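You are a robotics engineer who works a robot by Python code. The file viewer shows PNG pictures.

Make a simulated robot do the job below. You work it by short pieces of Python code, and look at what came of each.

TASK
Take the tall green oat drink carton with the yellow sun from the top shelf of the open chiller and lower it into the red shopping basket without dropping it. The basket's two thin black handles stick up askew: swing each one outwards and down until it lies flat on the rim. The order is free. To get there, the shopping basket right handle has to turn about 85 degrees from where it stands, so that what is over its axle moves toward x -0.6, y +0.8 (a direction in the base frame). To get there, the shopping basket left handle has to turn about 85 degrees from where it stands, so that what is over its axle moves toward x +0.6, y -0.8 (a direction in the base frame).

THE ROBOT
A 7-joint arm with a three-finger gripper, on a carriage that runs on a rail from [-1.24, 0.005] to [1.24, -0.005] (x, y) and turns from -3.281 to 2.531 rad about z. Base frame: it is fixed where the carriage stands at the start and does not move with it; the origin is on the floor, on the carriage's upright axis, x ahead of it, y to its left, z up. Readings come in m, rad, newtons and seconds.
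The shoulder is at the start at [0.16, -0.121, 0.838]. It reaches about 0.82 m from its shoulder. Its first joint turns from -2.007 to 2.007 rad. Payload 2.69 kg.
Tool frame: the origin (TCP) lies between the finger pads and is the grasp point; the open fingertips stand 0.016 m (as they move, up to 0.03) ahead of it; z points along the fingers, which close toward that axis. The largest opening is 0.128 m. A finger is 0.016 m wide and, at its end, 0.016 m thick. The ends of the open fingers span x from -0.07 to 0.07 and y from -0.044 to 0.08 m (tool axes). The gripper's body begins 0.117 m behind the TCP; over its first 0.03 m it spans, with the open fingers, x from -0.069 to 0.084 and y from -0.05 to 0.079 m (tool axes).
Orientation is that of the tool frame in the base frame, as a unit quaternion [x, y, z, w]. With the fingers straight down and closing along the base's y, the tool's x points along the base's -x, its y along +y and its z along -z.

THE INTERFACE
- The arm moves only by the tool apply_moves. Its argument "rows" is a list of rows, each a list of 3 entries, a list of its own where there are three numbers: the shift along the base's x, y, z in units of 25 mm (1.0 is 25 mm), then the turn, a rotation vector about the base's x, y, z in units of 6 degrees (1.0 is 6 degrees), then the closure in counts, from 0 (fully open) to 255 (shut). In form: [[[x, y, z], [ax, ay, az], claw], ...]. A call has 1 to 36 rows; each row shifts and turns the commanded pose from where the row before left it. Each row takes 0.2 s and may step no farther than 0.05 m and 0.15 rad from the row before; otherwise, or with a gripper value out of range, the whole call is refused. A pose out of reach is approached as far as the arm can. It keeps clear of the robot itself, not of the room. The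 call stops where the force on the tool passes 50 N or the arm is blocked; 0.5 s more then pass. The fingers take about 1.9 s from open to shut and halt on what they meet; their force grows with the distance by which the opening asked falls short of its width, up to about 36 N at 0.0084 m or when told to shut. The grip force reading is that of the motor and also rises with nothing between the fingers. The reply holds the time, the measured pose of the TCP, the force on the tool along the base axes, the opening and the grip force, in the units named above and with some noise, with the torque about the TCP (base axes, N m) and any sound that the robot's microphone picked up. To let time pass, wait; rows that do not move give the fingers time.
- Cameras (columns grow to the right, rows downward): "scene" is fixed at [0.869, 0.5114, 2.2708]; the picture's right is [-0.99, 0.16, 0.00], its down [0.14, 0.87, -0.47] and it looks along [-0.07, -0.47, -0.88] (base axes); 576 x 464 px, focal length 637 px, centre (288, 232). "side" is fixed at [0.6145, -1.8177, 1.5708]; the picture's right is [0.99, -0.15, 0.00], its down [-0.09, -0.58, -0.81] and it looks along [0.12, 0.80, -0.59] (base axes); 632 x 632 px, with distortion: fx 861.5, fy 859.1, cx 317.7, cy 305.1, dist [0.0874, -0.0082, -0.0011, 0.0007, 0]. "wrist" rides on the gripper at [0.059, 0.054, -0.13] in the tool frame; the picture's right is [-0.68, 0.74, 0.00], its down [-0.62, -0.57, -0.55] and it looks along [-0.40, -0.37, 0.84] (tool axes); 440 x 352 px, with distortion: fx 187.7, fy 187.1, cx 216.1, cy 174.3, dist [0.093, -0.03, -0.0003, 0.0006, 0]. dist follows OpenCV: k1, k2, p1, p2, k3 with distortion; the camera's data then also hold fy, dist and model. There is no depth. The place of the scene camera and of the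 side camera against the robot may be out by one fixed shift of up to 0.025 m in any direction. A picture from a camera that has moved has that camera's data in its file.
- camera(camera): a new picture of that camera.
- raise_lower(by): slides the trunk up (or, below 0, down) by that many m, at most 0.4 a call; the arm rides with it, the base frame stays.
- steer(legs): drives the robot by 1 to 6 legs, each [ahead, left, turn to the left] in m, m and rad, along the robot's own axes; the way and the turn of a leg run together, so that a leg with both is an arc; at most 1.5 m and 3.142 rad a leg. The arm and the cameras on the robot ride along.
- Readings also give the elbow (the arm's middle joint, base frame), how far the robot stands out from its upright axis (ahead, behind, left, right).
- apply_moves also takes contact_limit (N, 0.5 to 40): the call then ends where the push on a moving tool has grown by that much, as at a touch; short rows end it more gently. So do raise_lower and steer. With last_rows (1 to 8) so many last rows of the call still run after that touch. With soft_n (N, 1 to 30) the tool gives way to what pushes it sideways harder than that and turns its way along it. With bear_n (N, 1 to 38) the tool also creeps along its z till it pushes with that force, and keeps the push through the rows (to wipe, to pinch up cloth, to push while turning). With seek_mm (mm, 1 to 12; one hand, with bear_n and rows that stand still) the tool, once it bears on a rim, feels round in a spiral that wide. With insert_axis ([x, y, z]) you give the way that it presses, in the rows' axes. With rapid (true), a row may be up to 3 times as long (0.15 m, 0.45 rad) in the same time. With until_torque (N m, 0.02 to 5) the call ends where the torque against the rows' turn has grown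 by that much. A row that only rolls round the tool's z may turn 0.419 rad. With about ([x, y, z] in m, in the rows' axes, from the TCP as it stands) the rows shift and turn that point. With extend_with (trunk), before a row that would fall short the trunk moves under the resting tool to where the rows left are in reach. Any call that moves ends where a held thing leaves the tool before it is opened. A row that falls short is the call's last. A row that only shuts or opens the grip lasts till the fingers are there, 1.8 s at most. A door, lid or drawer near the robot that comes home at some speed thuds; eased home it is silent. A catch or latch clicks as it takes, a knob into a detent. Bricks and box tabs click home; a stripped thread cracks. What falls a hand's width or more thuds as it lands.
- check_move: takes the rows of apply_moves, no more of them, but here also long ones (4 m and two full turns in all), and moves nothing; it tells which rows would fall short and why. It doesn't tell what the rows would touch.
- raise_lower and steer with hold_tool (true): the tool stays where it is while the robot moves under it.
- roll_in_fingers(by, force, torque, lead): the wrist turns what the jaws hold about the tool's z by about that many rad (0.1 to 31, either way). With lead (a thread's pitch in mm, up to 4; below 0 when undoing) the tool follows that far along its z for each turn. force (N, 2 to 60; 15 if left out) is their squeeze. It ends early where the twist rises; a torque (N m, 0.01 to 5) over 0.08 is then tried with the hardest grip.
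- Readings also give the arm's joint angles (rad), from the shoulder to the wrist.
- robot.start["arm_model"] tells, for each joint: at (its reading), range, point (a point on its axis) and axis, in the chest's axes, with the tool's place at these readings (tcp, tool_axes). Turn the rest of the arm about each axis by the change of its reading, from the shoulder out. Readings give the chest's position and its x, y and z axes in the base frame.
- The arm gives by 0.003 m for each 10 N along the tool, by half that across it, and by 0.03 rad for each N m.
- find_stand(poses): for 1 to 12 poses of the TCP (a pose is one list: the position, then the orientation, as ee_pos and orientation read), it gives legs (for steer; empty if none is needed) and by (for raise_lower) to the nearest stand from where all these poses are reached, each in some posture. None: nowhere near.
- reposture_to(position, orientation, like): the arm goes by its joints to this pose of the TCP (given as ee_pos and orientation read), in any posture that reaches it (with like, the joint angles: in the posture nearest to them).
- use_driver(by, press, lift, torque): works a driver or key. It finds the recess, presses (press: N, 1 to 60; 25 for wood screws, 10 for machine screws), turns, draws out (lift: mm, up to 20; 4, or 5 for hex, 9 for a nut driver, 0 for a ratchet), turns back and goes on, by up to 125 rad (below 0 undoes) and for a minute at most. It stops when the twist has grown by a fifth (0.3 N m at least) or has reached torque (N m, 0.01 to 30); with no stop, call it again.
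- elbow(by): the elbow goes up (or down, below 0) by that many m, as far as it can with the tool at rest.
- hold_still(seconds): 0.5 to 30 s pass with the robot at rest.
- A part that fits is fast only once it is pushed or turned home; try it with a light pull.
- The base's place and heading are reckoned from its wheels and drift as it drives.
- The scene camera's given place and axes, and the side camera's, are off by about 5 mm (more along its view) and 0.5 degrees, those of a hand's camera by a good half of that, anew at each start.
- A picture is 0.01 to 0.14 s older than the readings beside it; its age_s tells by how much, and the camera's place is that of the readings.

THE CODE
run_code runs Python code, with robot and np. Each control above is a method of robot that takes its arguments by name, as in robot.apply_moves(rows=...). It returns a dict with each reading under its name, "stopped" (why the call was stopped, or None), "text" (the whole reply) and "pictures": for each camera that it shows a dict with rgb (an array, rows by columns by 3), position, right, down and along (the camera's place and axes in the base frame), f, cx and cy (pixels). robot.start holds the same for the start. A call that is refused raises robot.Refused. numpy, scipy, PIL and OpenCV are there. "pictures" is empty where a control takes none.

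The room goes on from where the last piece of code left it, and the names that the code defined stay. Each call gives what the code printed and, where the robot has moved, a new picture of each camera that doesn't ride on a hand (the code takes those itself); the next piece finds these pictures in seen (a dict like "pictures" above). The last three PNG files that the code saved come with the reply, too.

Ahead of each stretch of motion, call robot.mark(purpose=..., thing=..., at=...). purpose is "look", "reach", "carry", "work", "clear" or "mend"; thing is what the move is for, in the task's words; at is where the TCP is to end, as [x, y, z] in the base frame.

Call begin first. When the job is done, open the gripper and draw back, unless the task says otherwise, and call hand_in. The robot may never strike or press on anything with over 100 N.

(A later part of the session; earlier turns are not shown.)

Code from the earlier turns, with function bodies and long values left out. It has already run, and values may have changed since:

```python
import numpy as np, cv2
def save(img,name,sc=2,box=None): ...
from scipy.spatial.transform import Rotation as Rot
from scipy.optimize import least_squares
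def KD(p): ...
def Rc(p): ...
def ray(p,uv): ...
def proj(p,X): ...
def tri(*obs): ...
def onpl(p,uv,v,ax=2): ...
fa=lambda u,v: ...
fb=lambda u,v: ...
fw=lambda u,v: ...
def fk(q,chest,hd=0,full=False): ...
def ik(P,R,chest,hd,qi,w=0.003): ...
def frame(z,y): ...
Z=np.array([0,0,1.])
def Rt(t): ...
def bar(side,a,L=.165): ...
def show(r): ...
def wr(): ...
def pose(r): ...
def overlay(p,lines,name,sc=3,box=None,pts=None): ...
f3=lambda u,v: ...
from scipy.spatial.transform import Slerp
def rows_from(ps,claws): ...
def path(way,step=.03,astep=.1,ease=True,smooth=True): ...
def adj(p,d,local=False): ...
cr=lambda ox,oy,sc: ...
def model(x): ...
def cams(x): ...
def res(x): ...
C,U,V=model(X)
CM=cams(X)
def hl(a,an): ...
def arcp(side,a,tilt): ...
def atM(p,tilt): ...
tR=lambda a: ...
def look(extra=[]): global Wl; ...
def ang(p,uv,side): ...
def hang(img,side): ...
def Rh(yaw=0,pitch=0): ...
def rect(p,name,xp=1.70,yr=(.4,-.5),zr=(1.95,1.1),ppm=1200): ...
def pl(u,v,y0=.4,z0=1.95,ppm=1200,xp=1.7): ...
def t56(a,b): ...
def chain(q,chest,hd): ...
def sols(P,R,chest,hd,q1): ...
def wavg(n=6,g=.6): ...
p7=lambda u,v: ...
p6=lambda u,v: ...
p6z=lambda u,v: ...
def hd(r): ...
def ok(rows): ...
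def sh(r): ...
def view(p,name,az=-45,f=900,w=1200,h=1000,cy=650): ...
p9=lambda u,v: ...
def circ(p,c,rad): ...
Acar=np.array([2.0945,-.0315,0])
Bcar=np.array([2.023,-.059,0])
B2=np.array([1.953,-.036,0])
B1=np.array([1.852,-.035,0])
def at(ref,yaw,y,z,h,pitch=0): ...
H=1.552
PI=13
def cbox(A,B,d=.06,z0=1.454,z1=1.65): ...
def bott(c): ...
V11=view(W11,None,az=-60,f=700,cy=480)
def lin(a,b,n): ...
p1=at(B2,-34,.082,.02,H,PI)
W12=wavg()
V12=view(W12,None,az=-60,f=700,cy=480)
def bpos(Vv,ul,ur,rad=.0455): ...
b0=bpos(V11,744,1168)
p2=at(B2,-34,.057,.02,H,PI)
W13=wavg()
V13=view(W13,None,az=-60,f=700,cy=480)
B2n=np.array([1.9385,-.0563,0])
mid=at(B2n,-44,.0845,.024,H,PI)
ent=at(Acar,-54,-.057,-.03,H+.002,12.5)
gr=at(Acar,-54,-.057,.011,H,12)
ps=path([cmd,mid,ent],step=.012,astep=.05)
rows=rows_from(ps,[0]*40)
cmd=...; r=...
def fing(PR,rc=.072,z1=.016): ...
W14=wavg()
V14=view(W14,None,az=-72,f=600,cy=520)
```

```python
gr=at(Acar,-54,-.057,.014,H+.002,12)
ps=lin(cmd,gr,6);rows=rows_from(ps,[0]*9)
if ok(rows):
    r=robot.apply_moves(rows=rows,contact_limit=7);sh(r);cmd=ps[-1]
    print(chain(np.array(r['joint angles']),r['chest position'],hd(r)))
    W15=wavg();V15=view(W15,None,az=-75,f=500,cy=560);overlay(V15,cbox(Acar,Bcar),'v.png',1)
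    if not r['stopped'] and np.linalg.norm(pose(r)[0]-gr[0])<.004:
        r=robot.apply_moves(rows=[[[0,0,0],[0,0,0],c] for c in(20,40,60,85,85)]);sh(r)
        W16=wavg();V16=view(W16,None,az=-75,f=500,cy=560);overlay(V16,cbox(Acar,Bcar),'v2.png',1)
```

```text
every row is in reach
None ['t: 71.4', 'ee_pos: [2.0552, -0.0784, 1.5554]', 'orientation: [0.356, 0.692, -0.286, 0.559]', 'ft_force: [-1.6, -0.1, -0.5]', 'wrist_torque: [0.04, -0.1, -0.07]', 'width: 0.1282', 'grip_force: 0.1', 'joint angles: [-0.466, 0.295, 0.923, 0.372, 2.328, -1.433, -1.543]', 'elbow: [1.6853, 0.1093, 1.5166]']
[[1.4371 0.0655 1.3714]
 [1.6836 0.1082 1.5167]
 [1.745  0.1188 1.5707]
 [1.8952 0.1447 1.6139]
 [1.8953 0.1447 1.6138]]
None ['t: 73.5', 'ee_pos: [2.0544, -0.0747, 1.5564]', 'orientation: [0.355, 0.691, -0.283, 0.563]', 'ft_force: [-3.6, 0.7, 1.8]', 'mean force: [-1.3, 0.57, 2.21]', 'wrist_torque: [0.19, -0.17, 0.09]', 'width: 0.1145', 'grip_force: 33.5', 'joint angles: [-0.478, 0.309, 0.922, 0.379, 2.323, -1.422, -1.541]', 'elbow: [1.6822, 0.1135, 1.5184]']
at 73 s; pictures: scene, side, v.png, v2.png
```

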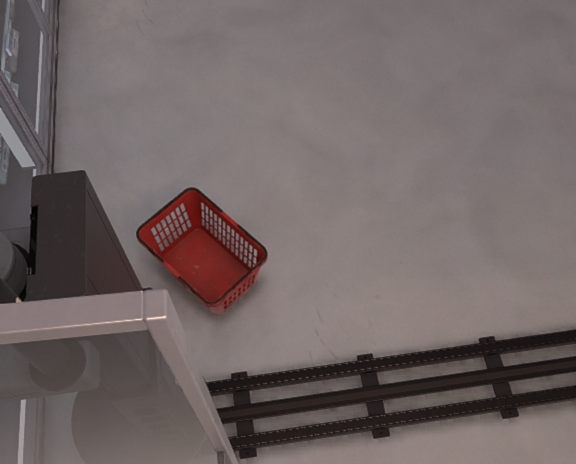

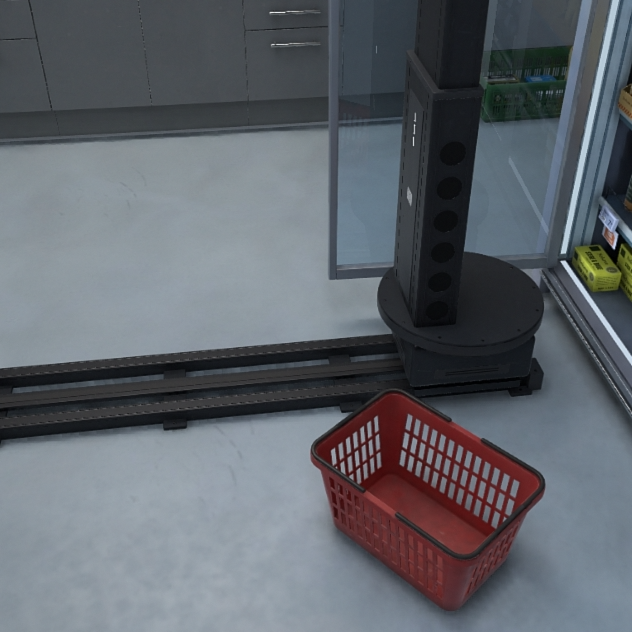

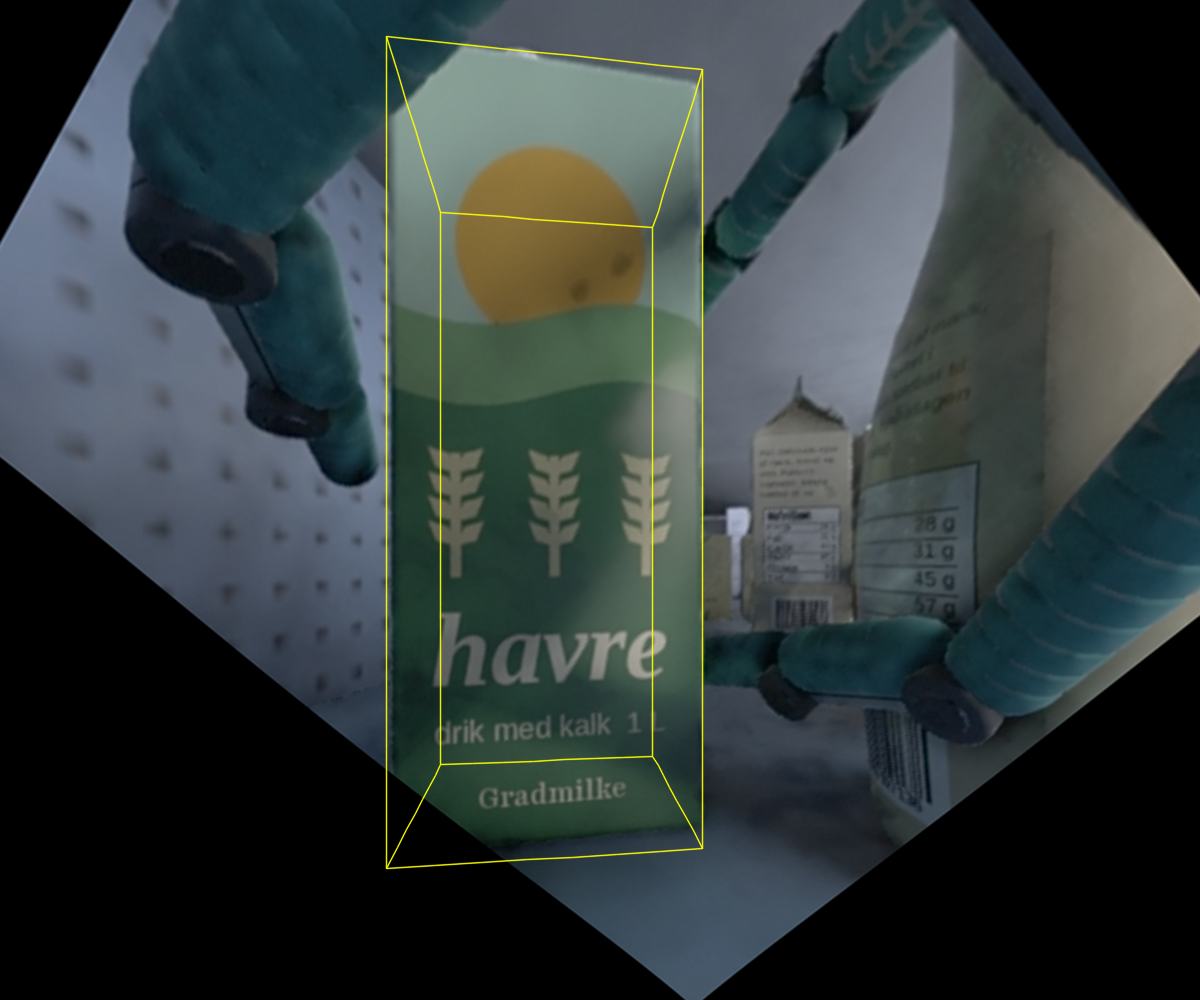

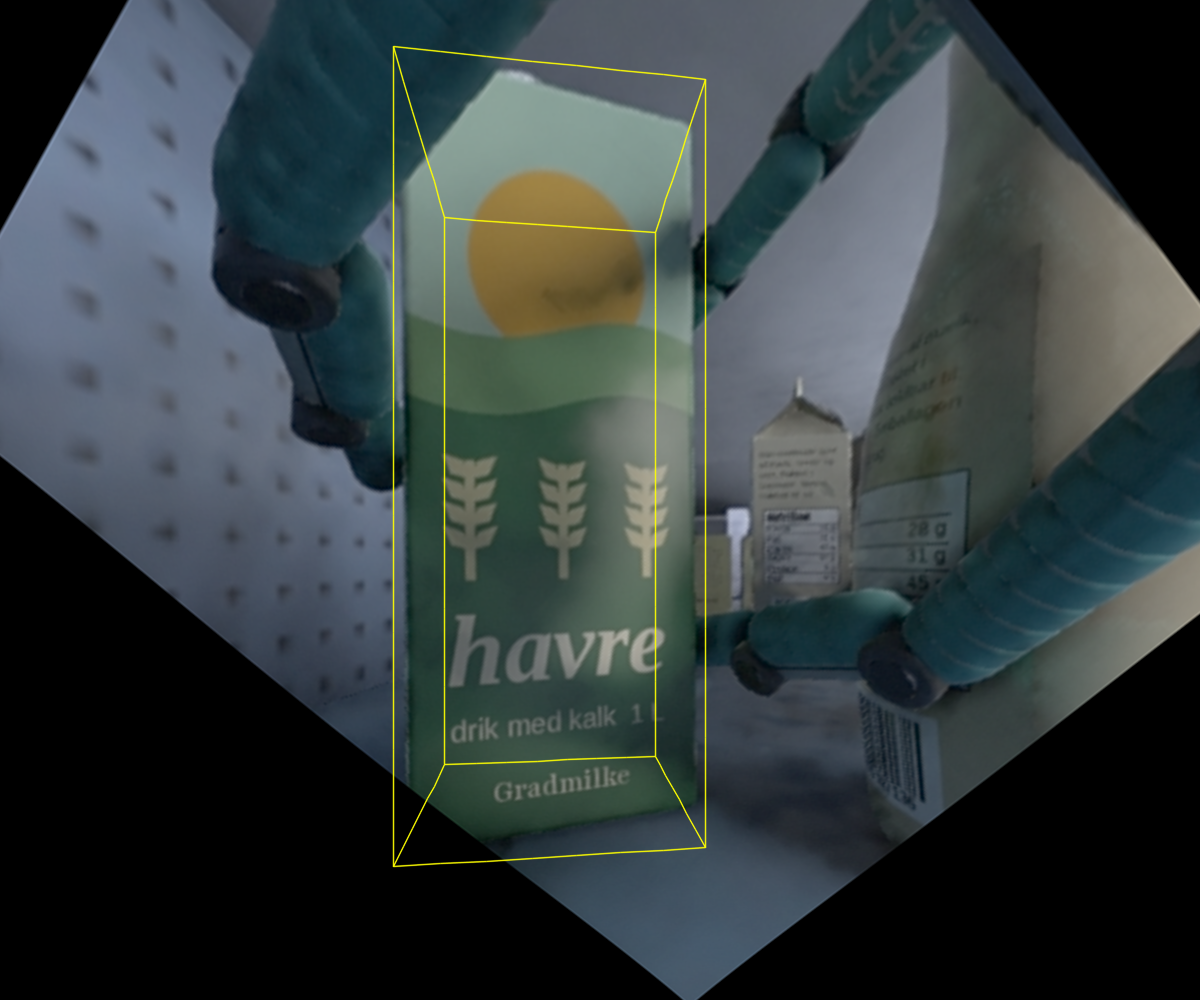

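```python
e_=(Acar-Bcar)/np.linalg.norm(Acar-Bcar);n_=np.cross(e_,Z);A2=Acar+.003*n_
def onface(Vv,uv):
    o,d=ray(Vv,uv);p=o+d*((A2-o)@n_)/(d@n_);return np.array([(p-A2)@e_,0,p[2]-1.454])
ref=[(447,538),(535,538),(621,538),(447,424),(535,425),(622,426),(672,77),(672,774),(469,737),(601,733),(430,636),(637,616)]
obj=np.array([onface(V14,uv) for uv in ref]);print(obj[[6,7]],onface(V14,(391,64)))
cur=[(470,580),(563,578),(647,577),(470,457),(563,460),(646,463),(689,123),(694,804),(494,793),(630,775),(449,686),(665,657)]
Rb=np.c_[e_,-n_,Z]
def fit(Vv,cur,idx=slice(None),x0=None):
    f=lambda x:(proj(Vv,obj[idx]@(Rot.from_rotvec(x[3:]).as_matrix()@Rb).T+x[:3])-np.array(cur)).ravel()
    o=least_squares(f,np.r_[A2[:2],1.454,0,0,0] if x0 is None else x0);return o.x,np.abs(o.fun).max()
x,e=fit(V16,cur);print(x[:3],np.degrees(x[3:]),e)
P,R=pose(r);Rcar=Rot.from_rotvec(x[3:]).as_matrix()@Rb
box=np.array([[a,b,c] for a in(0,-.077) for b in(0,-.06) for c in(0,.196)])
boxT=(box@Rcar.T+x[:3]-P)@R;print(boxT)
```

```text
[[-0.077   0.      0.1966]
 [-0.077   0.      0.0013]] [0.0004 0.     0.1971]
[ 2.0927 -0.0352  1.4546] [-0.3321  0.3952  9.7939] 3.1219075598103245
[[ 0.102   0.0533  0.0118]
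 [-0.0897  0.0567 -0.0289]
 [ 0.0895  0.0479  0.0703]
 [-0.1022  0.0513  0.0295]
 [ 0.1022 -0.0234  0.0047]
 [-0.0895 -0.0199 -0.036 ]
 [ 0.0897 -0.0288  0.0632]
 [-0.102  -0.0253  0.0225]]
at 73 s; pictures: none, as the robot has not moved
```

```python
def wp(wx,wy,yaw,h,pitch=12):
    R=Rh(yaw,pitch);P=np.array([wx,wy,0])+.28*R[:,2];P[2]=h;return P,R
w1=wp(1.887,.151,-53.5,1.569);w2=wp(1.865,.178,-46,1.578);w3=wp(1.79,.19,-26,1.58);w4=wp(1.66,.175,-15,1.58)
psa=path([cmd,w1,w2],step=.01,astep=.04);psb=path([w2,w3,w4],step=.025,astep=.07)
if ok(rows_from(psa+psb[1:],[85]*40)) or ok(rows_from(psa,[85]*40)):
    robot.mark(purpose='carry',thing='tall green oat drink carton',at=w4[0].tolist())
    r=robot.apply_moves(rows=rows_from(psa,[85]*40));sh(r);cmd=psa[-1]
    print(chain(np.array(r['joint angles']),r['chest position'],hd(r)))
    W17=wavg();save(np.hstack([W16['rgb'],W17['rgb']]),'w.png',2)
```

```text
every row is in reach
None ['t: 76.4', 'ee_pos: [2.0548, -0.0204, 1.5784]', 'orientation: [0.306, 0.715, -0.249, 0.577]', 'ft_force: [-0.9, -0.1, -9.9]', 'wrist_torque: [0.01, 0.25, 0.01]', 'width: 0.1145', 'grip_force: 32.8', 'joint angles: [-0.635, 0.435, 0.836, 0.445, 2.34, -1.319, -1.648]', 'elbow: [1.6577, 0.1364, 1.5375]']
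[[1.4258 0.0882 1.3713]
 [1.6577 0.1353 1.5378]
 [1.718  0.1475 1.5927]
 [1.8668 0.1777 1.638 ]
 [1.8668 0.1777 1.6379]]
at 76 s; pictures: scene, side, w.png
```

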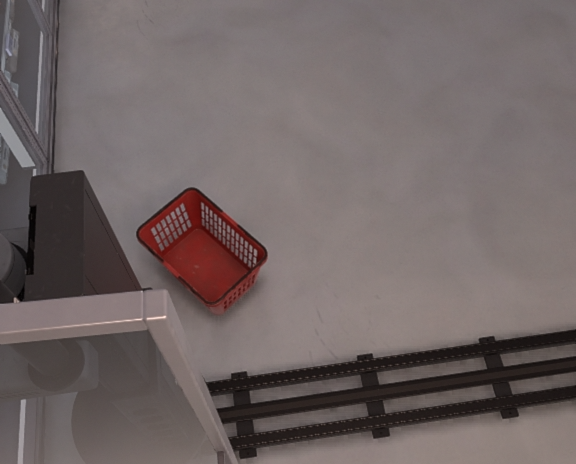

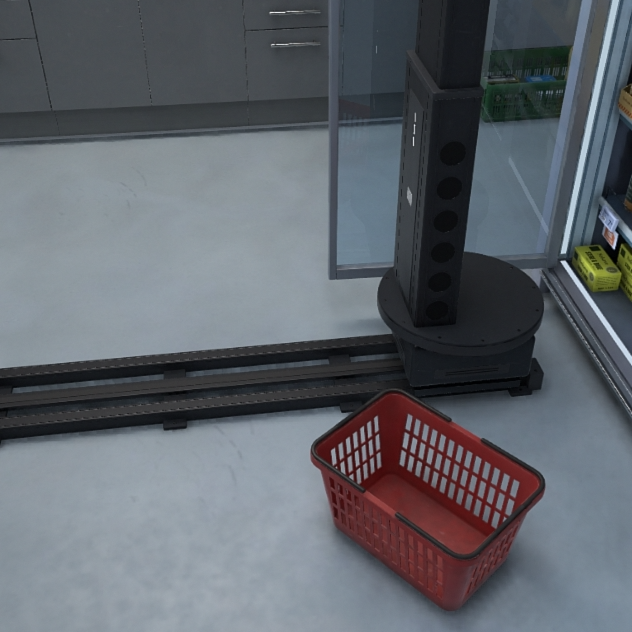

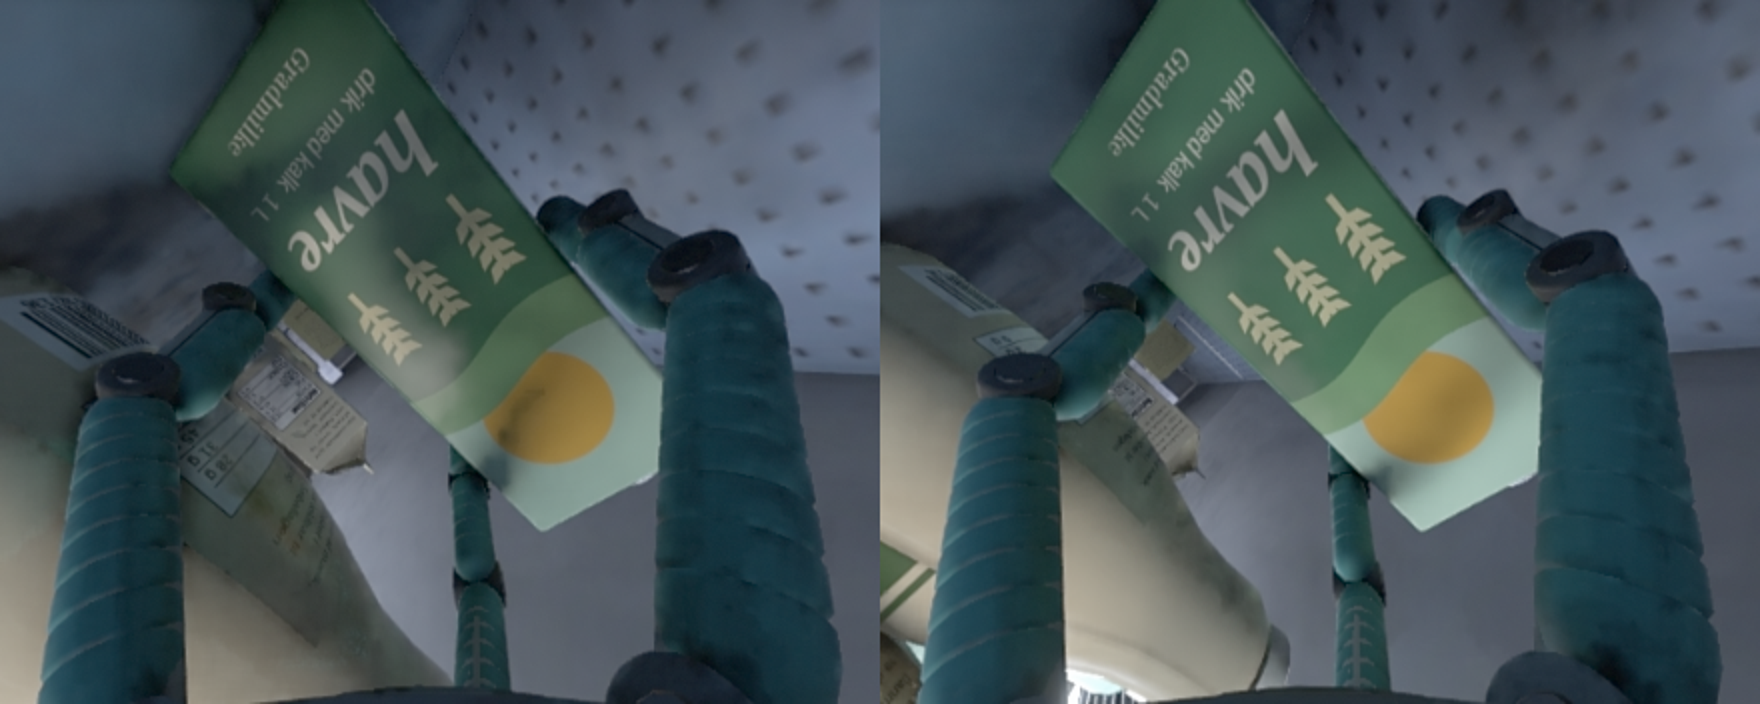

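```python
rows=rows_from(psb,[85]*40)
if ok(rows):
    r=robot.apply_moves(rows=rows);sh(r);cmd=psb[-1]
print(chain(np.array(r['joint angles']),r['chest position'],hd(r)),r['stands out'])
W18=wavg();V18=view(W18,None,az=-55,f=600,cy=520);overlay(V18,bott(B2n)+bott(B1),'v.png',1)
# placing pose
bx_=boxT[1]-boxT[0];bn_=boxT[2]-boxT[0];bx_/=np.linalg.norm(bx_);bn_/=np.linalg.norm(bn_)
Ft=np.c_[bx_,np.cross(bn_,bx_),bn_];cT=boxT.mean(0)
Rp=np.c_[U,np.cross(-Z,U),-Z]@Ft.T
Pp=np.array([C[0],C[1],.036])-.015*U-Rp@cT;print(Pp,Rp)
for bx,h_,cz in[(.84,-1.2,.572),(.84,-1.0,.572),(.8,-1.2,.572)]:
  for dz in(0,.1,.2,.3):
    q,e=ik(Pp+dz*Z,Rp,[bx,-.003,cz],h_,np.array([0,0,1,1,-.5,1.5,-1]));print(bx,h_,dz,q.round(2),round(e,4))
```

```text
every row is in reach
None ['t: 79.3', 'ee_pos: [1.9229, 0.1042, 1.5818]', 'orientation: [0.102, 0.771, -0.086, 0.622]', 'ft_force: [-1.1, -0.1, -10.7]', 'wrist_torque: [-0.09, 0.24, 0.0]', 'width: 0.1145', 'grip_force: 33.5', 'joint angles: [-1.491, 1.421, 0.278, 1.431, 1.915, -0.393, -1.662]', 'elbow: [1.4236, 0.1602, 1.636]']
[[1.3124 0.1519 1.3713]
 [1.4247 0.1599 1.6378]
 [1.5033 0.1654 1.6623]
 [1.6599 0.1764 1.6404]
 [1.6598 0.1763 1.6404]] [0.726, 2.688, 0.231, 0.219]
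[ 0.9794 -0.5798  0.0514] [[-0.6016  0.7969 -0.0548]
 [ 0.7711  0.5973  0.2204]
 [ 0.2084  0.0903 -0.9739]]
0.84 -1.2 0 [ 0.05  0.12  1.72  0.81 -0.28  0.98 -0.71] 0.0
0.84 -1.2 0.1 [ 0.    0.19  1.35  1.23 -0.27  0.93 -0.71] 0.0001
0.84 -1.2 0.2 [ 0.01  0.19  1.06  1.39 -0.31  1.07 -0.75] 0.0001
0.84 -1.2 0.3 [ 0.04  0.15  0.83  1.4  -0.39  1.35 -0.84] 0.0001
0.84 -1.0 0 [ 0.22  0.2   1.74  0.75 -0.3   1.02 -0.75] 0.0
0.84 -1.0 0.1 [ 0.12  0.32  1.37  1.17 -0.3   0.97 -0.76] 0.0001
0.84 -1.0 0.2 [ 0.12  0.33  1.08  1.34 -0.34  1.11 -0.81] 0.0001
0.84 -1.0 0.3 [ 0.16  0.28  0.85  1.35 -0.42  1.37 -0.9 ] 0.0001
0.8 -1.2 0 [ 0.03  0.07  1.77  0.67 -0.28  1.08 -0.68] 0.0001
0.8 -1.2 0.1 [-0.02  0.14  1.37  1.15 -0.26  0.99 -0.67] 0.0001
0.8 -1.2 0.2 [-0.02  0.14  1.09  1.33 -0.3   1.12 -0.71] 0.0001
0.8 -1.2 0.3 [ 0.    0.11  0.87  1.33 -0.39  1.39 -0.79] 0.0001
at 79 s; pictures: scene, side, v.png
```

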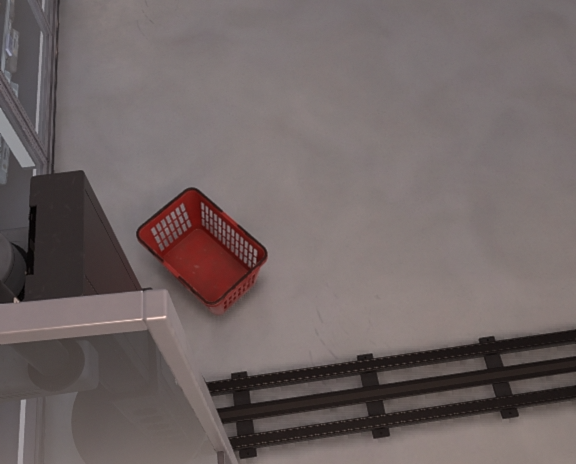

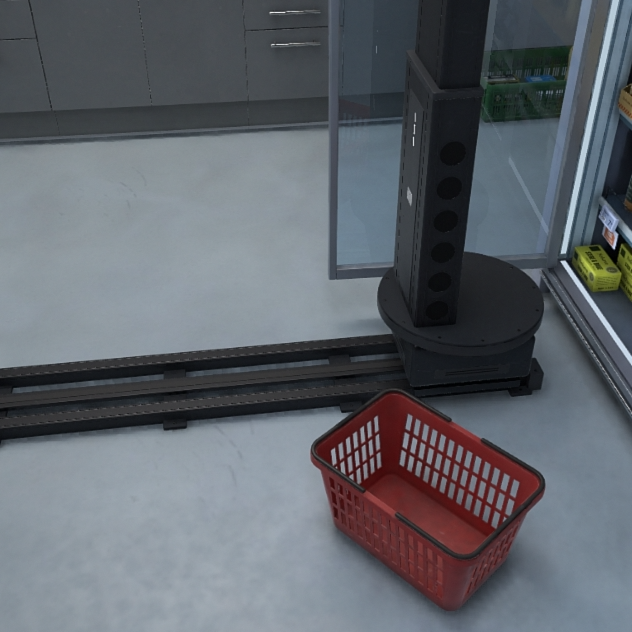

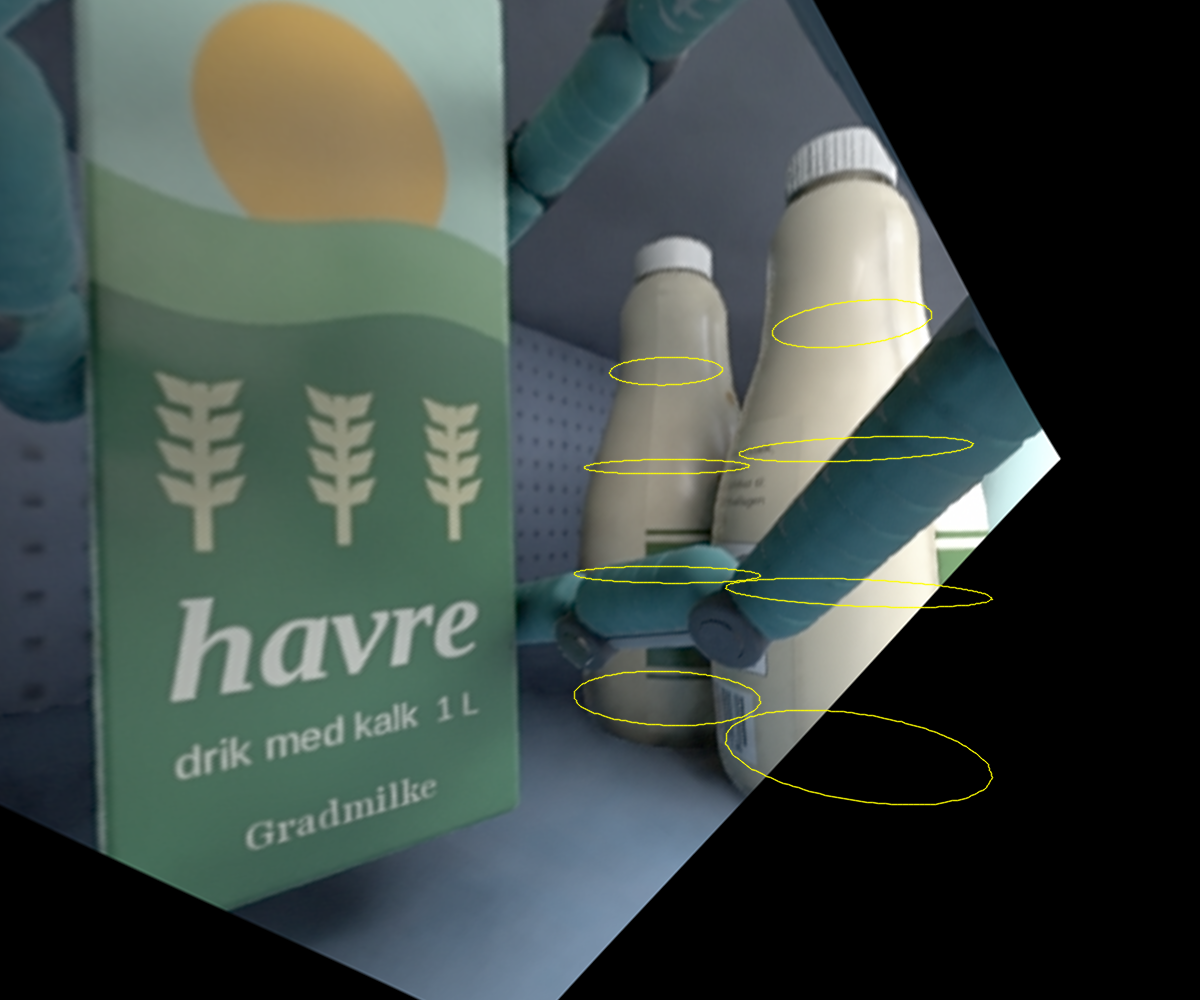

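```python
robot.mark(purpose='carry',thing='tall green oat drink carton',at=Pp.tolist())
r=robot.steer(legs=[[-0.41,0,0]]);sh(r);print(r['chest position'],r['stands out'])
W19=wavg();V19=view(W19,None,az=-40,f=800,cy=520);overlay(V19,bott(B2n)+bott(B1),'v.png',1)
if not r['stopped'] and r['ft_force'][2]<-7 and r['ee_pos'][0]<1.53:
    r=robot.steer(legs=[[0,0,-1.1]]);sh(r)
    if not r['stopped']:
        r=robot.raise_lower(by=-.4);sh(r);print(r['chest position'],hd(r))
W20=wavg();save(np.hstack([W17['rgb'],W20['rgb']]),'w.png',2)
```

```text
None ['t: 82.3', 'ee_pos: [1.5123, 0.1027, 1.5816]', 'orientation: [0.104, 0.771, -0.085, 0.623]', 'ft_force: [-0.5, 0.6, -10.0]', 'wrist_torque: [-0.17, 0.27, 0.05]', 'width: 0.1145', 'grip_force: 32.3', 'joint angles: [-1.494, 1.428, 0.279, 1.431, 1.908, -0.389, -1.653]', 'elbow: [1.0141, 0.1598, 1.6373]']
[0.8289, -0.003, 1.3724] [0.724, 2.278, 0.231, 0.218]
None ['t: 85.3', 'ee_pos: [1.2339, -0.5663, 1.5807]', 'orientation: [0.491, 0.604, -0.395, 0.487]', 'ft_force: [-0.8, -1.0, -11.4]', 'wrist_torque: [0.16, 0.18, 0.06]', 'width: 0.1145', 'grip_force: 32.3', 'joint angles: [-1.487, 1.422, 0.274, 1.436, 1.918, -0.386, -1.663]', 'elbow: [1.0601, -0.0922, 1.6368]']
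None ['t: 90.9', 'ee_pos: [1.2354, -0.5645, 1.1809]', 'orientation: [0.492, 0.604, -0.396, 0.486]', 'ft_force: [-0.2, 0.8, -10.5]', 'wrist_torque: [0.11, 0.21, -0.02]', 'width: 0.1142', 'grip_force: 33.0', 'joint angles: [-1.475, 1.408, 0.267, 1.445, 1.913, -0.387, -1.656]', 'elbow: [1.0564, -0.0898, 1.2374]']
[0.828, -0.0042, 0.9704] -1.098293454833407
at 91 s; pictures: scene, side, v.png, w.png
```

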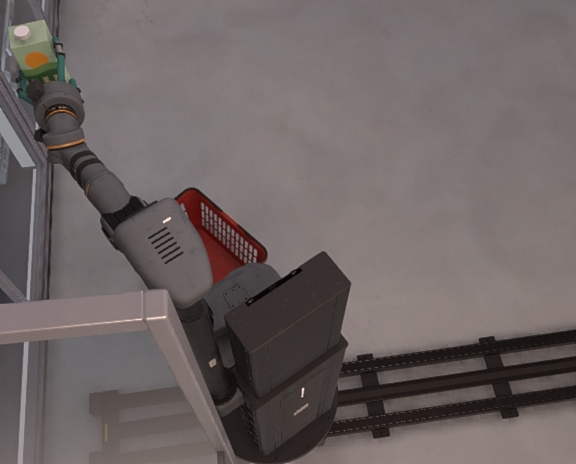

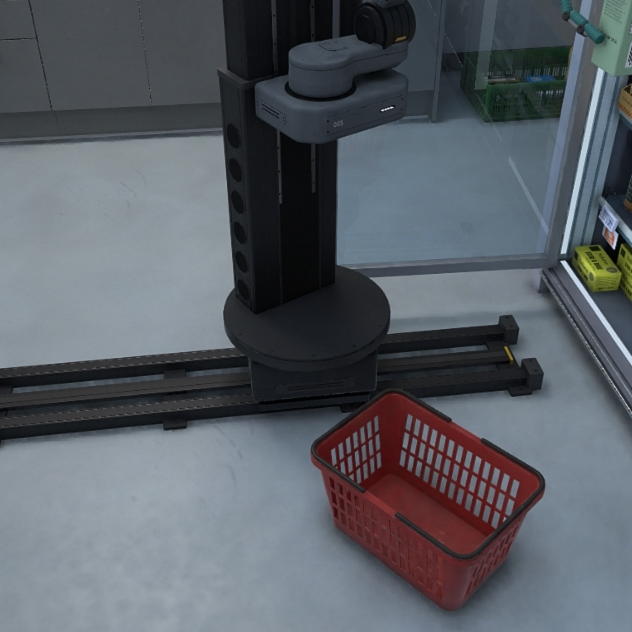

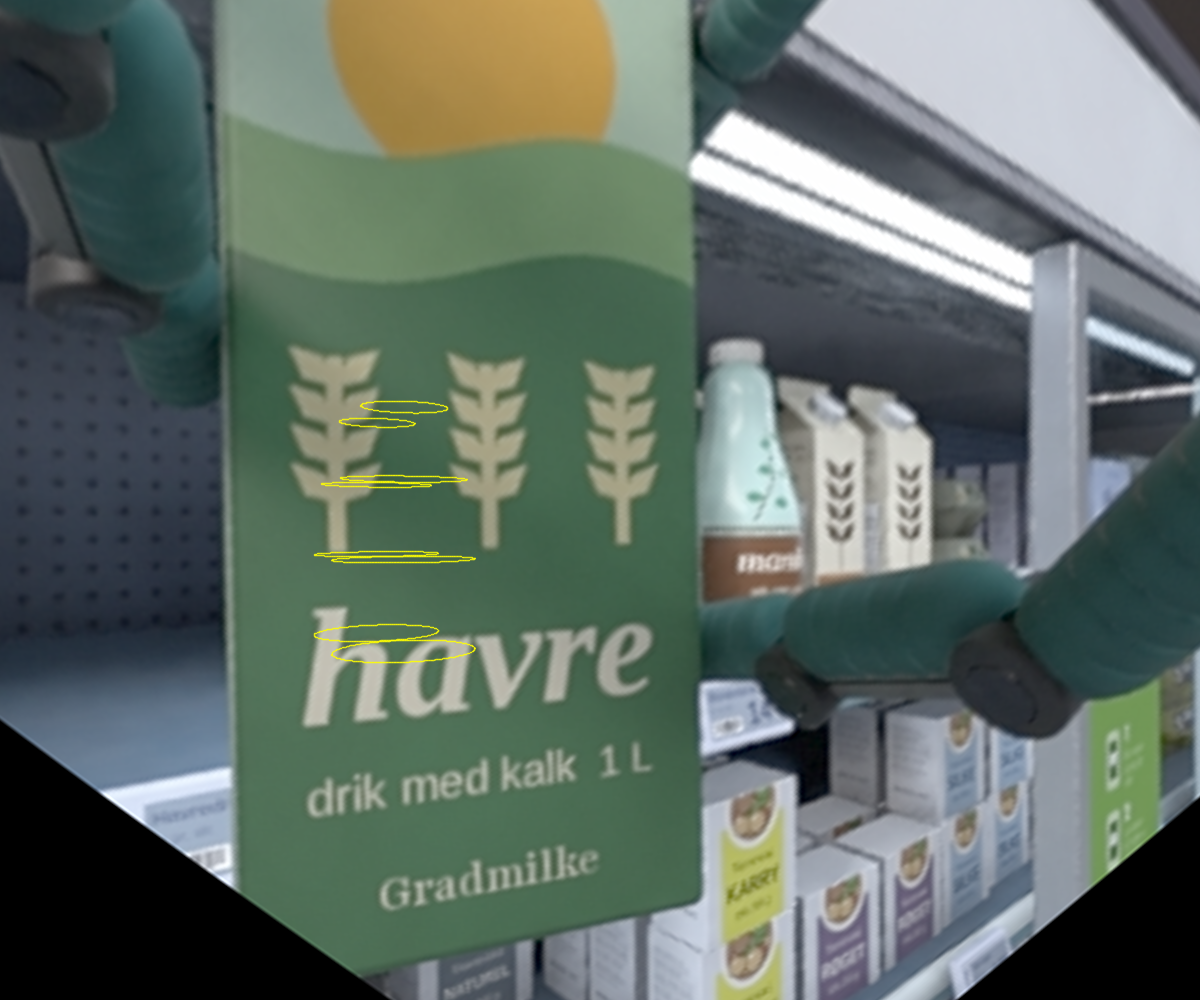

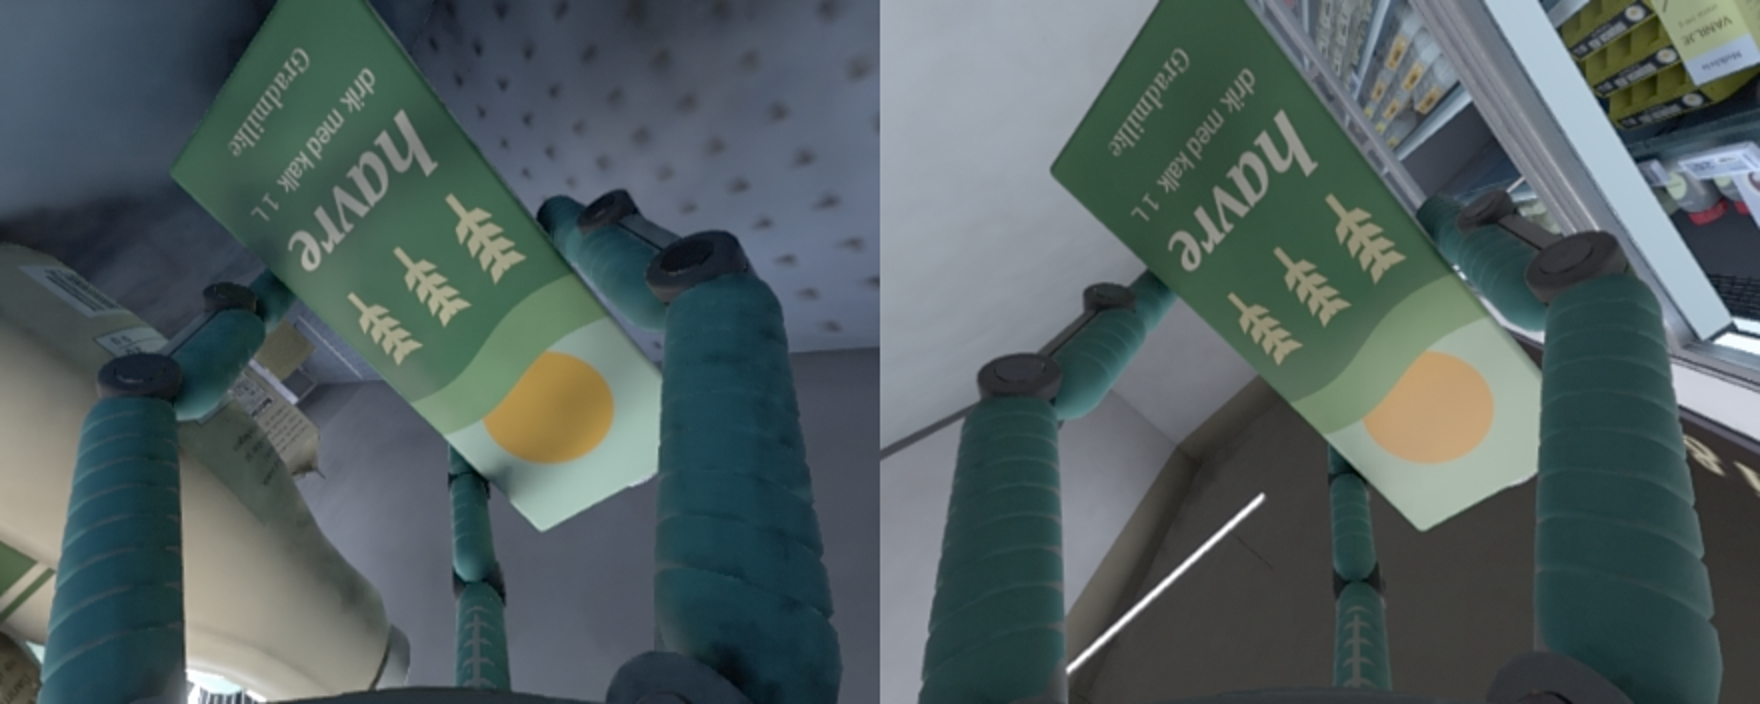

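```python
Ph=Pp+Z*(.26+.4)
qg,e=ik(Ph,Rp,r['chest position'],hd(r),np.array([0,0.3,1,1.3,-.4,1.3,-.85]));print(qg,e)
qs=np.array(r['joint angles']);dev=[]
for u in np.linspace(0,1,7):
    P,R=fk(qs+(qg-qs)*u,r['chest position'],hd(r));print(P,R[:,2].round(2),R[:,1].round(2));dev.append(P[0])
if e<1e-3 and max(dev)<1.38:
    r=robot.reposture_to(position=Ph.tolist(),orientation=Rot.from_matrix(Rp).as_quat().tolist(),like=qg.tolist());sh(r)
    if not r['stopped'] and r['ft_force'][2]<-7:
        r=robot.raise_lower(by=-.4);sh(r)
W21=wavg();overlay(W21,[hl(-1,np.pi/2),hl(1,np.pi/2)],'w.png',2)
```

```text
[-0.0087  0.3322  0.9353  1.3615 -0.3751  1.2629 -0.8403] 1.2475345972743213e-05
[ 1.235  -0.564   1.1807] [ 0.2  -0.96 -0.21] [0.98 0.21 0.  ]
[ 1.2813 -0.6229  1.1391] [ 0.36 -0.91 -0.23] [ 0.92  0.38 -0.07]
[ 1.3053 -0.6612  1.0583] [ 0.48 -0.79 -0.38] [ 0.83  0.55 -0.09]
[ 1.2887 -0.6749  0.9521] [ 0.52 -0.6  -0.6 ] [ 0.73  0.68 -0.05]
[ 1.2235 -0.6624  0.8441] [ 0.43 -0.36 -0.83] [0.68 0.73 0.04]
[ 1.1149 -0.6276  0.7585] [ 0.22 -0.07 -0.97] [0.71 0.69 0.11]
[ 0.9794 -0.5798  0.7114] [-0.05  0.22 -0.97] [0.8  0.6  0.09]
None ['t: 95.9', 'ee_pos: [0.9798, -0.5783, 0.7119]', 'orientation: [0.441, 0.89, 0.085, -0.071]', 'ft_force: [-0.7, -0.7, -10.6]', 'wrist_torque: [-0.14, 0.12, -0.02]', 'width: 0.1123', 'grip_force: 33.4', 'joint angles: [0.002, 0.316, 0.923, 1.386, -0.367, 1.239, -0.826]', 'elbow: [0.962, -0.4444, 1.1174]']
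None ['t: 101.7', 'ee_pos: [0.9794, -0.5785, 0.3126]', 'orientation: [0.441, 0.89, 0.086, -0.076]', 'ft_force: [0.4, 0.0, -11.3]', 'wrist_torque: [-0.12, 0.09, 0.01]', 'width: 0.1123', 'grip_force: 33.6', 'joint angles: [0.002, 0.318, 0.93, 1.368, -0.375, 1.26, -0.831]', 'elbow: [0.9617, -0.4459, 0.715]']
at 102 s; pictures: scene, side, w.png
```

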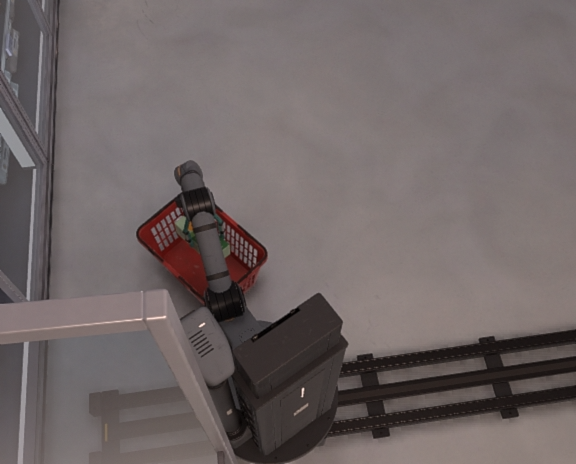

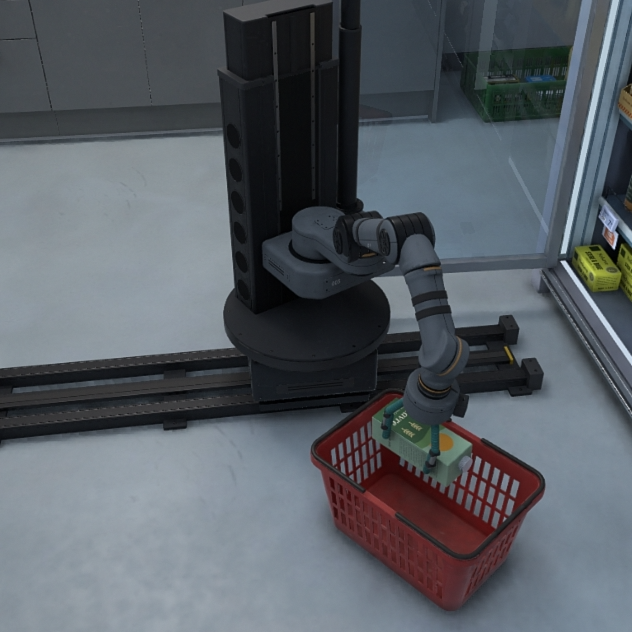

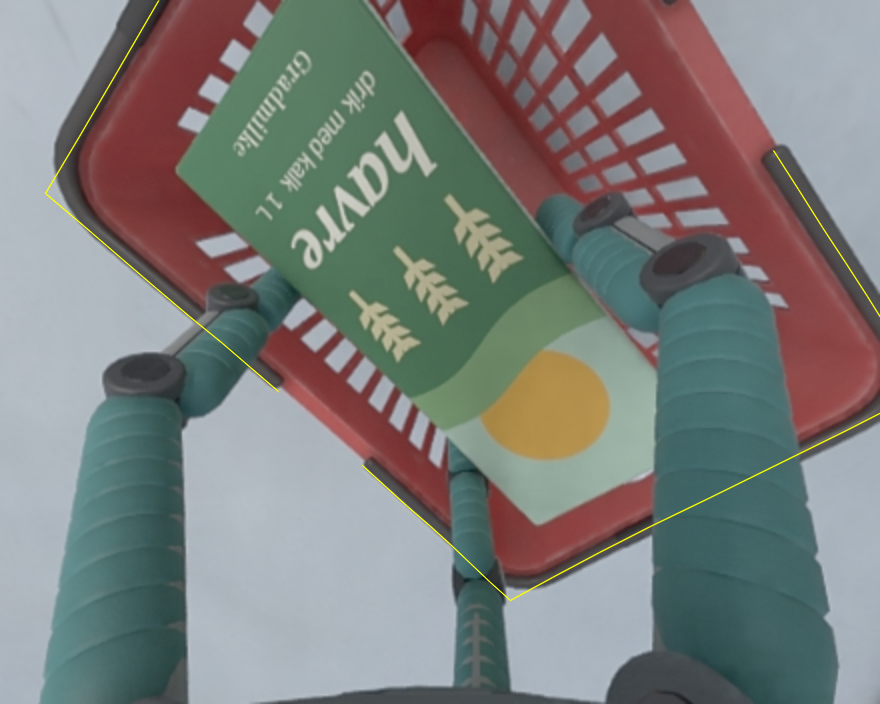

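```python
Rp2=Rot.from_rotvec(-U*np.radians(2)).as_matrix()@Rp;print(Rp2[2])
ps=path([pose(r),(Pp+Z*.03,Rp2)],step=.022);rows=rows_from(ps,[85]*40)
rows2=[[[0,0,-.004/.025],[0,0,0],85]]*11
if ok(rows+rows2):
    robot.mark(purpose='carry',thing='tall green oat drink carton',at=Pp.tolist())
    r=robot.apply_moves(rows=rows);sh(r)
    if not r['stopped'] and r['ft_force'][2]<-7:
        r=robot.apply_moves(rows=rows2,contact_limit=7);sh(r)
W22=wavg();save(W22['rgb'],'w.png',2)
save(robot.camera(camera='side')['pictures']['side']['rgb'],'b.png',3,(280,280,580,620))
```

```text
[ 0.2083  0.0555 -0.9765]
every row is in reach
None ['t: 104.8', 'ee_pos: [0.9794, -0.5807, 0.082]', 'orientation: [0.439, 0.892, 0.072, -0.079]', 'ft_force: [0.5, -0.2, -9.6]', 'wrist_torque: [-0.16, 0.11, -0.02]', 'width: 0.1123', 'grip_force: 33.5', 'joint angles: [0.042, 0.246, 1.583, 0.981, -0.302, 0.92, -0.67]', 'elbow: [0.9757, -0.4804, 0.5351]']
stopped in row 8: the force on the tool changed by as much as was asked; the commanded pose now lies on the row's line, as far along as the tool got ['t: 106.8', 'ee_pos: [0.9782, -0.58, 0.057]', 'orientation: [0.439, 0.892, 0.073, -0.081]', 'ft_force: [-0.5, -0.3, -10.2]', 'wrist_torque: [-0.15, 0.1, -0.01]', 'width: 0.1123', 'grip_force: 33.4', 'joint angles: [0.072, 0.208, 1.682, 0.855, -0.311, 0.956, -0.674]', 'elbow: [0.9687, -0.4758, 0.5025]', "stopped in row 8: the force on the tool changed by as much as was asked; the commanded pose now lies on the row's line, as far along as the tool got"]
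at 107 s; pictures: scene, side, w.png, b.png
```

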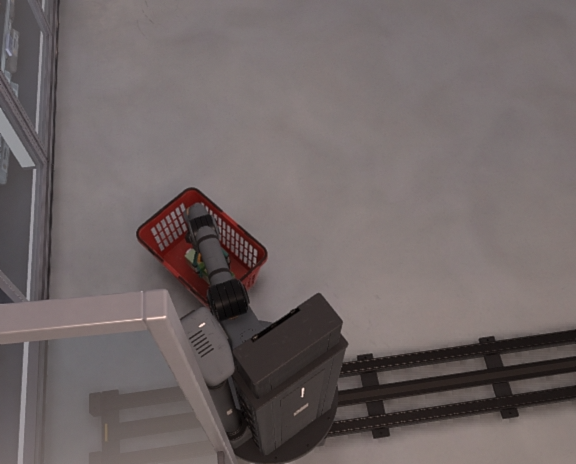

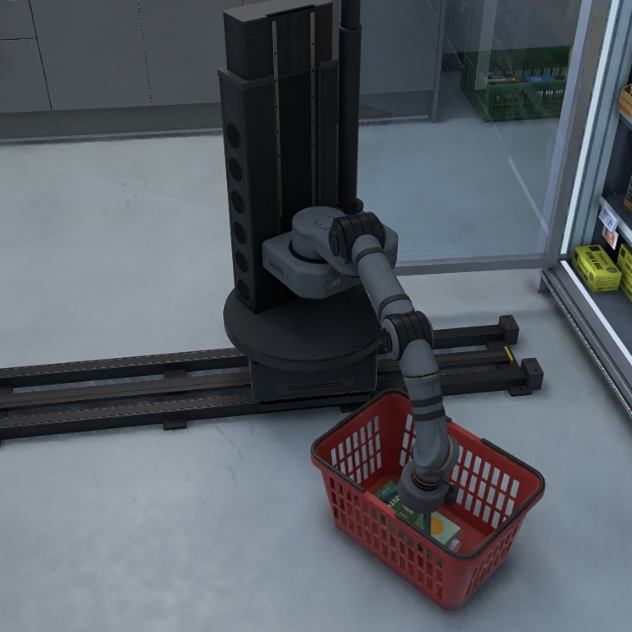

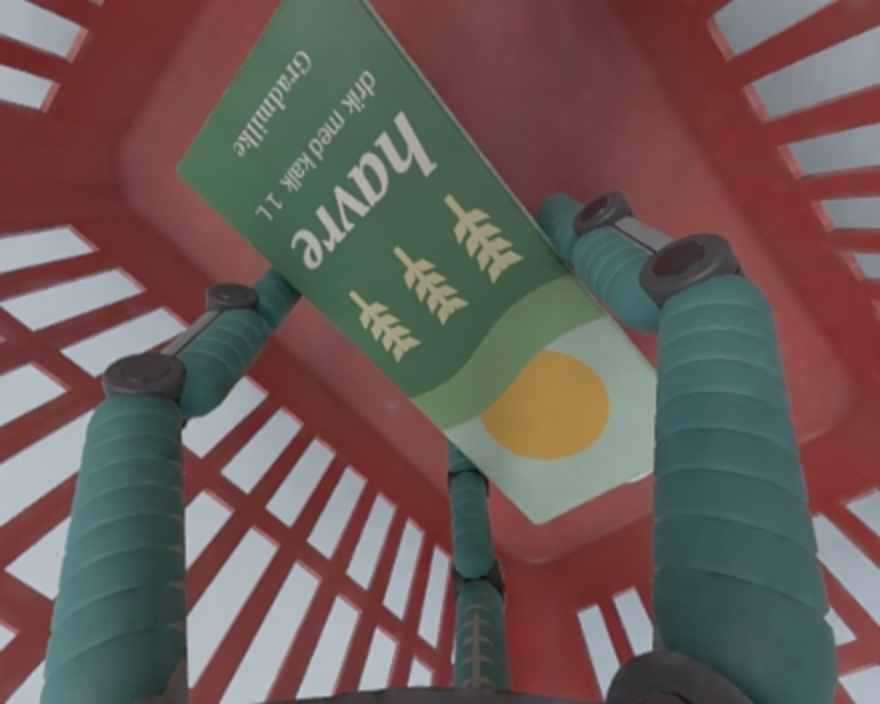

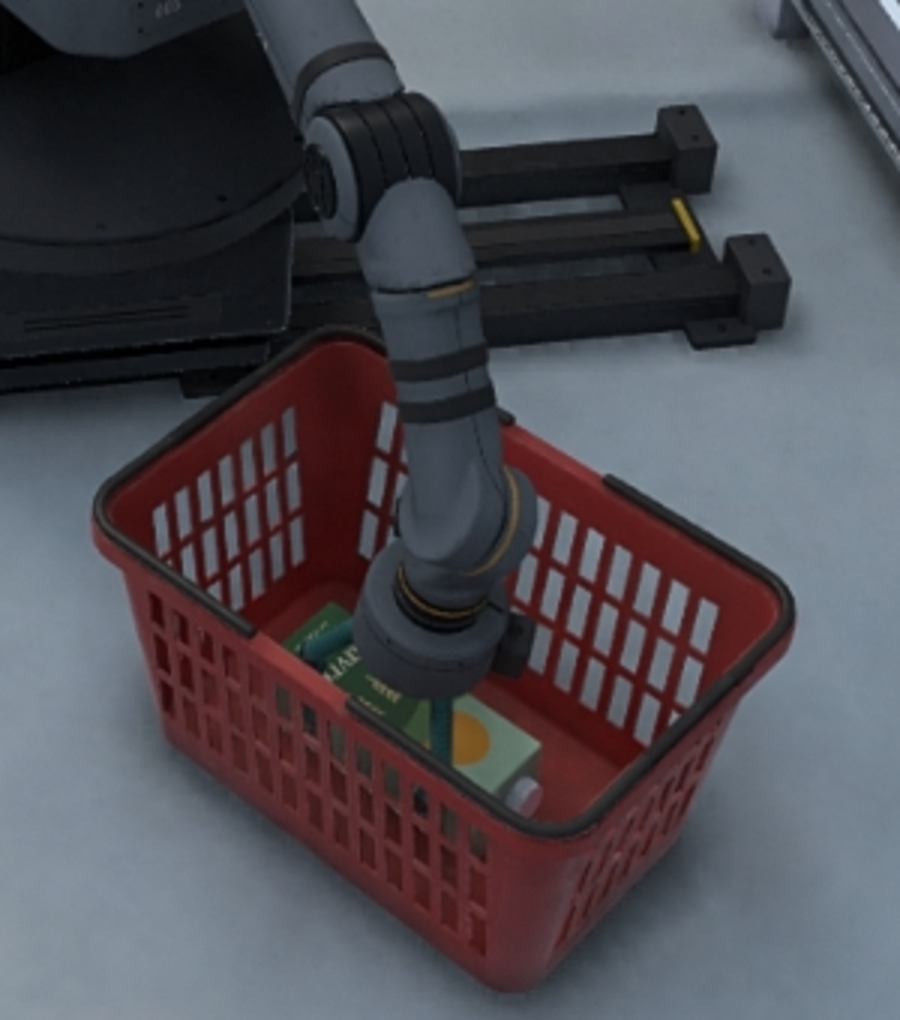

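```python
r=robot.apply_moves(rows=[[[0,0,-.0025/.025],[0,0,0],85]]);sh(r)
P,R=pose(r);top=P+Z*.33-.002*V
robot.mark(purpose='clear',thing='tall green oat drink carton',at=top.tolist())
r=robot.apply_moves(rows=[[[0,0,0],[0,0,0],0]]);sh(r)
if r['width']>.125 and abs(r['ft_force'][2])<3:
    ps=path([(P,R),(P+Z*.012-.002*V,R),(P+Z*.07-.002*V,R)],step=.015,ease=False)+path([(P+Z*.07-.002*V,R),(top,R)],step=.035)[1:]
    rows=rows_from(ps,[0]*40)
    if ok(rows): r=robot.apply_moves(rows=rows);sh(r)
W23=wavg();overlay(W23,[hl(-1,np.pi/2),hl(1,np.pi/2)],'w.png',2)
sdn=dict(CM['sd']);sdn['rgb']=robot.camera(camera='side')['pictures']['side']['rgb'];overlay(sdn,[hl(-1,np.pi/2),hl(1,np.pi/2)],'b.png',4,(295,320,565,620))
```

```text
None ['t: 107.5', 'ee_pos: [0.9777, -0.5799, 0.0566]', 'orientation: [0.442, 0.89, 0.072, -0.083]', 'ft_force: [-1.6, 1.8, -3.3]', 'wrist_torque: [-0.15, 0.31, 0.09]', 'width: 0.1123', 'grip_force: 33.1', 'joint angles: [0.072, 0.206, 1.688, 0.848, -0.316, 0.958, -0.663]', 'elbow: [0.9723, -0.4774, 0.5046]']
None ['t: 109.4', 'ee_pos: [0.9794, -0.5806, 0.0577]', 'orientation: [0.442, 0.891, 0.073, -0.079]', 'ft_force: [-0.8, 0.2, -0.9]', 'mean force: [0.16, 0.04, -1.07]', 'wrist_torque: [0.0, 0.02, 0.0]', 'width: 0.128', 'grip_force: 0.0', 'joint angles: [0.077, 0.202, 1.693, 0.838, -0.305, 0.96, -0.674]', 'elbow: [0.9693, -0.476, 0.5037]']
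every row is in reach
None ['t: 112.9', 'ee_pos: [0.9803, -0.5812, 0.3861]', 'orientation: [0.442, 0.891, 0.072, -0.078]', 'ft_force: [-1.2, -0.3, 0.6]', 'wrist_torque: [0.04, -0.01, 0.01]', 'width: 0.128', 'grip_force: 0.0', 'joint angles: [0.059, 0.225, 0.782, 1.342, -0.459, 1.457, -0.866]', 'elbow: [0.963, -0.4259, 0.7494]']
at 113 s; pictures: scene, side, w.png, b.png
```

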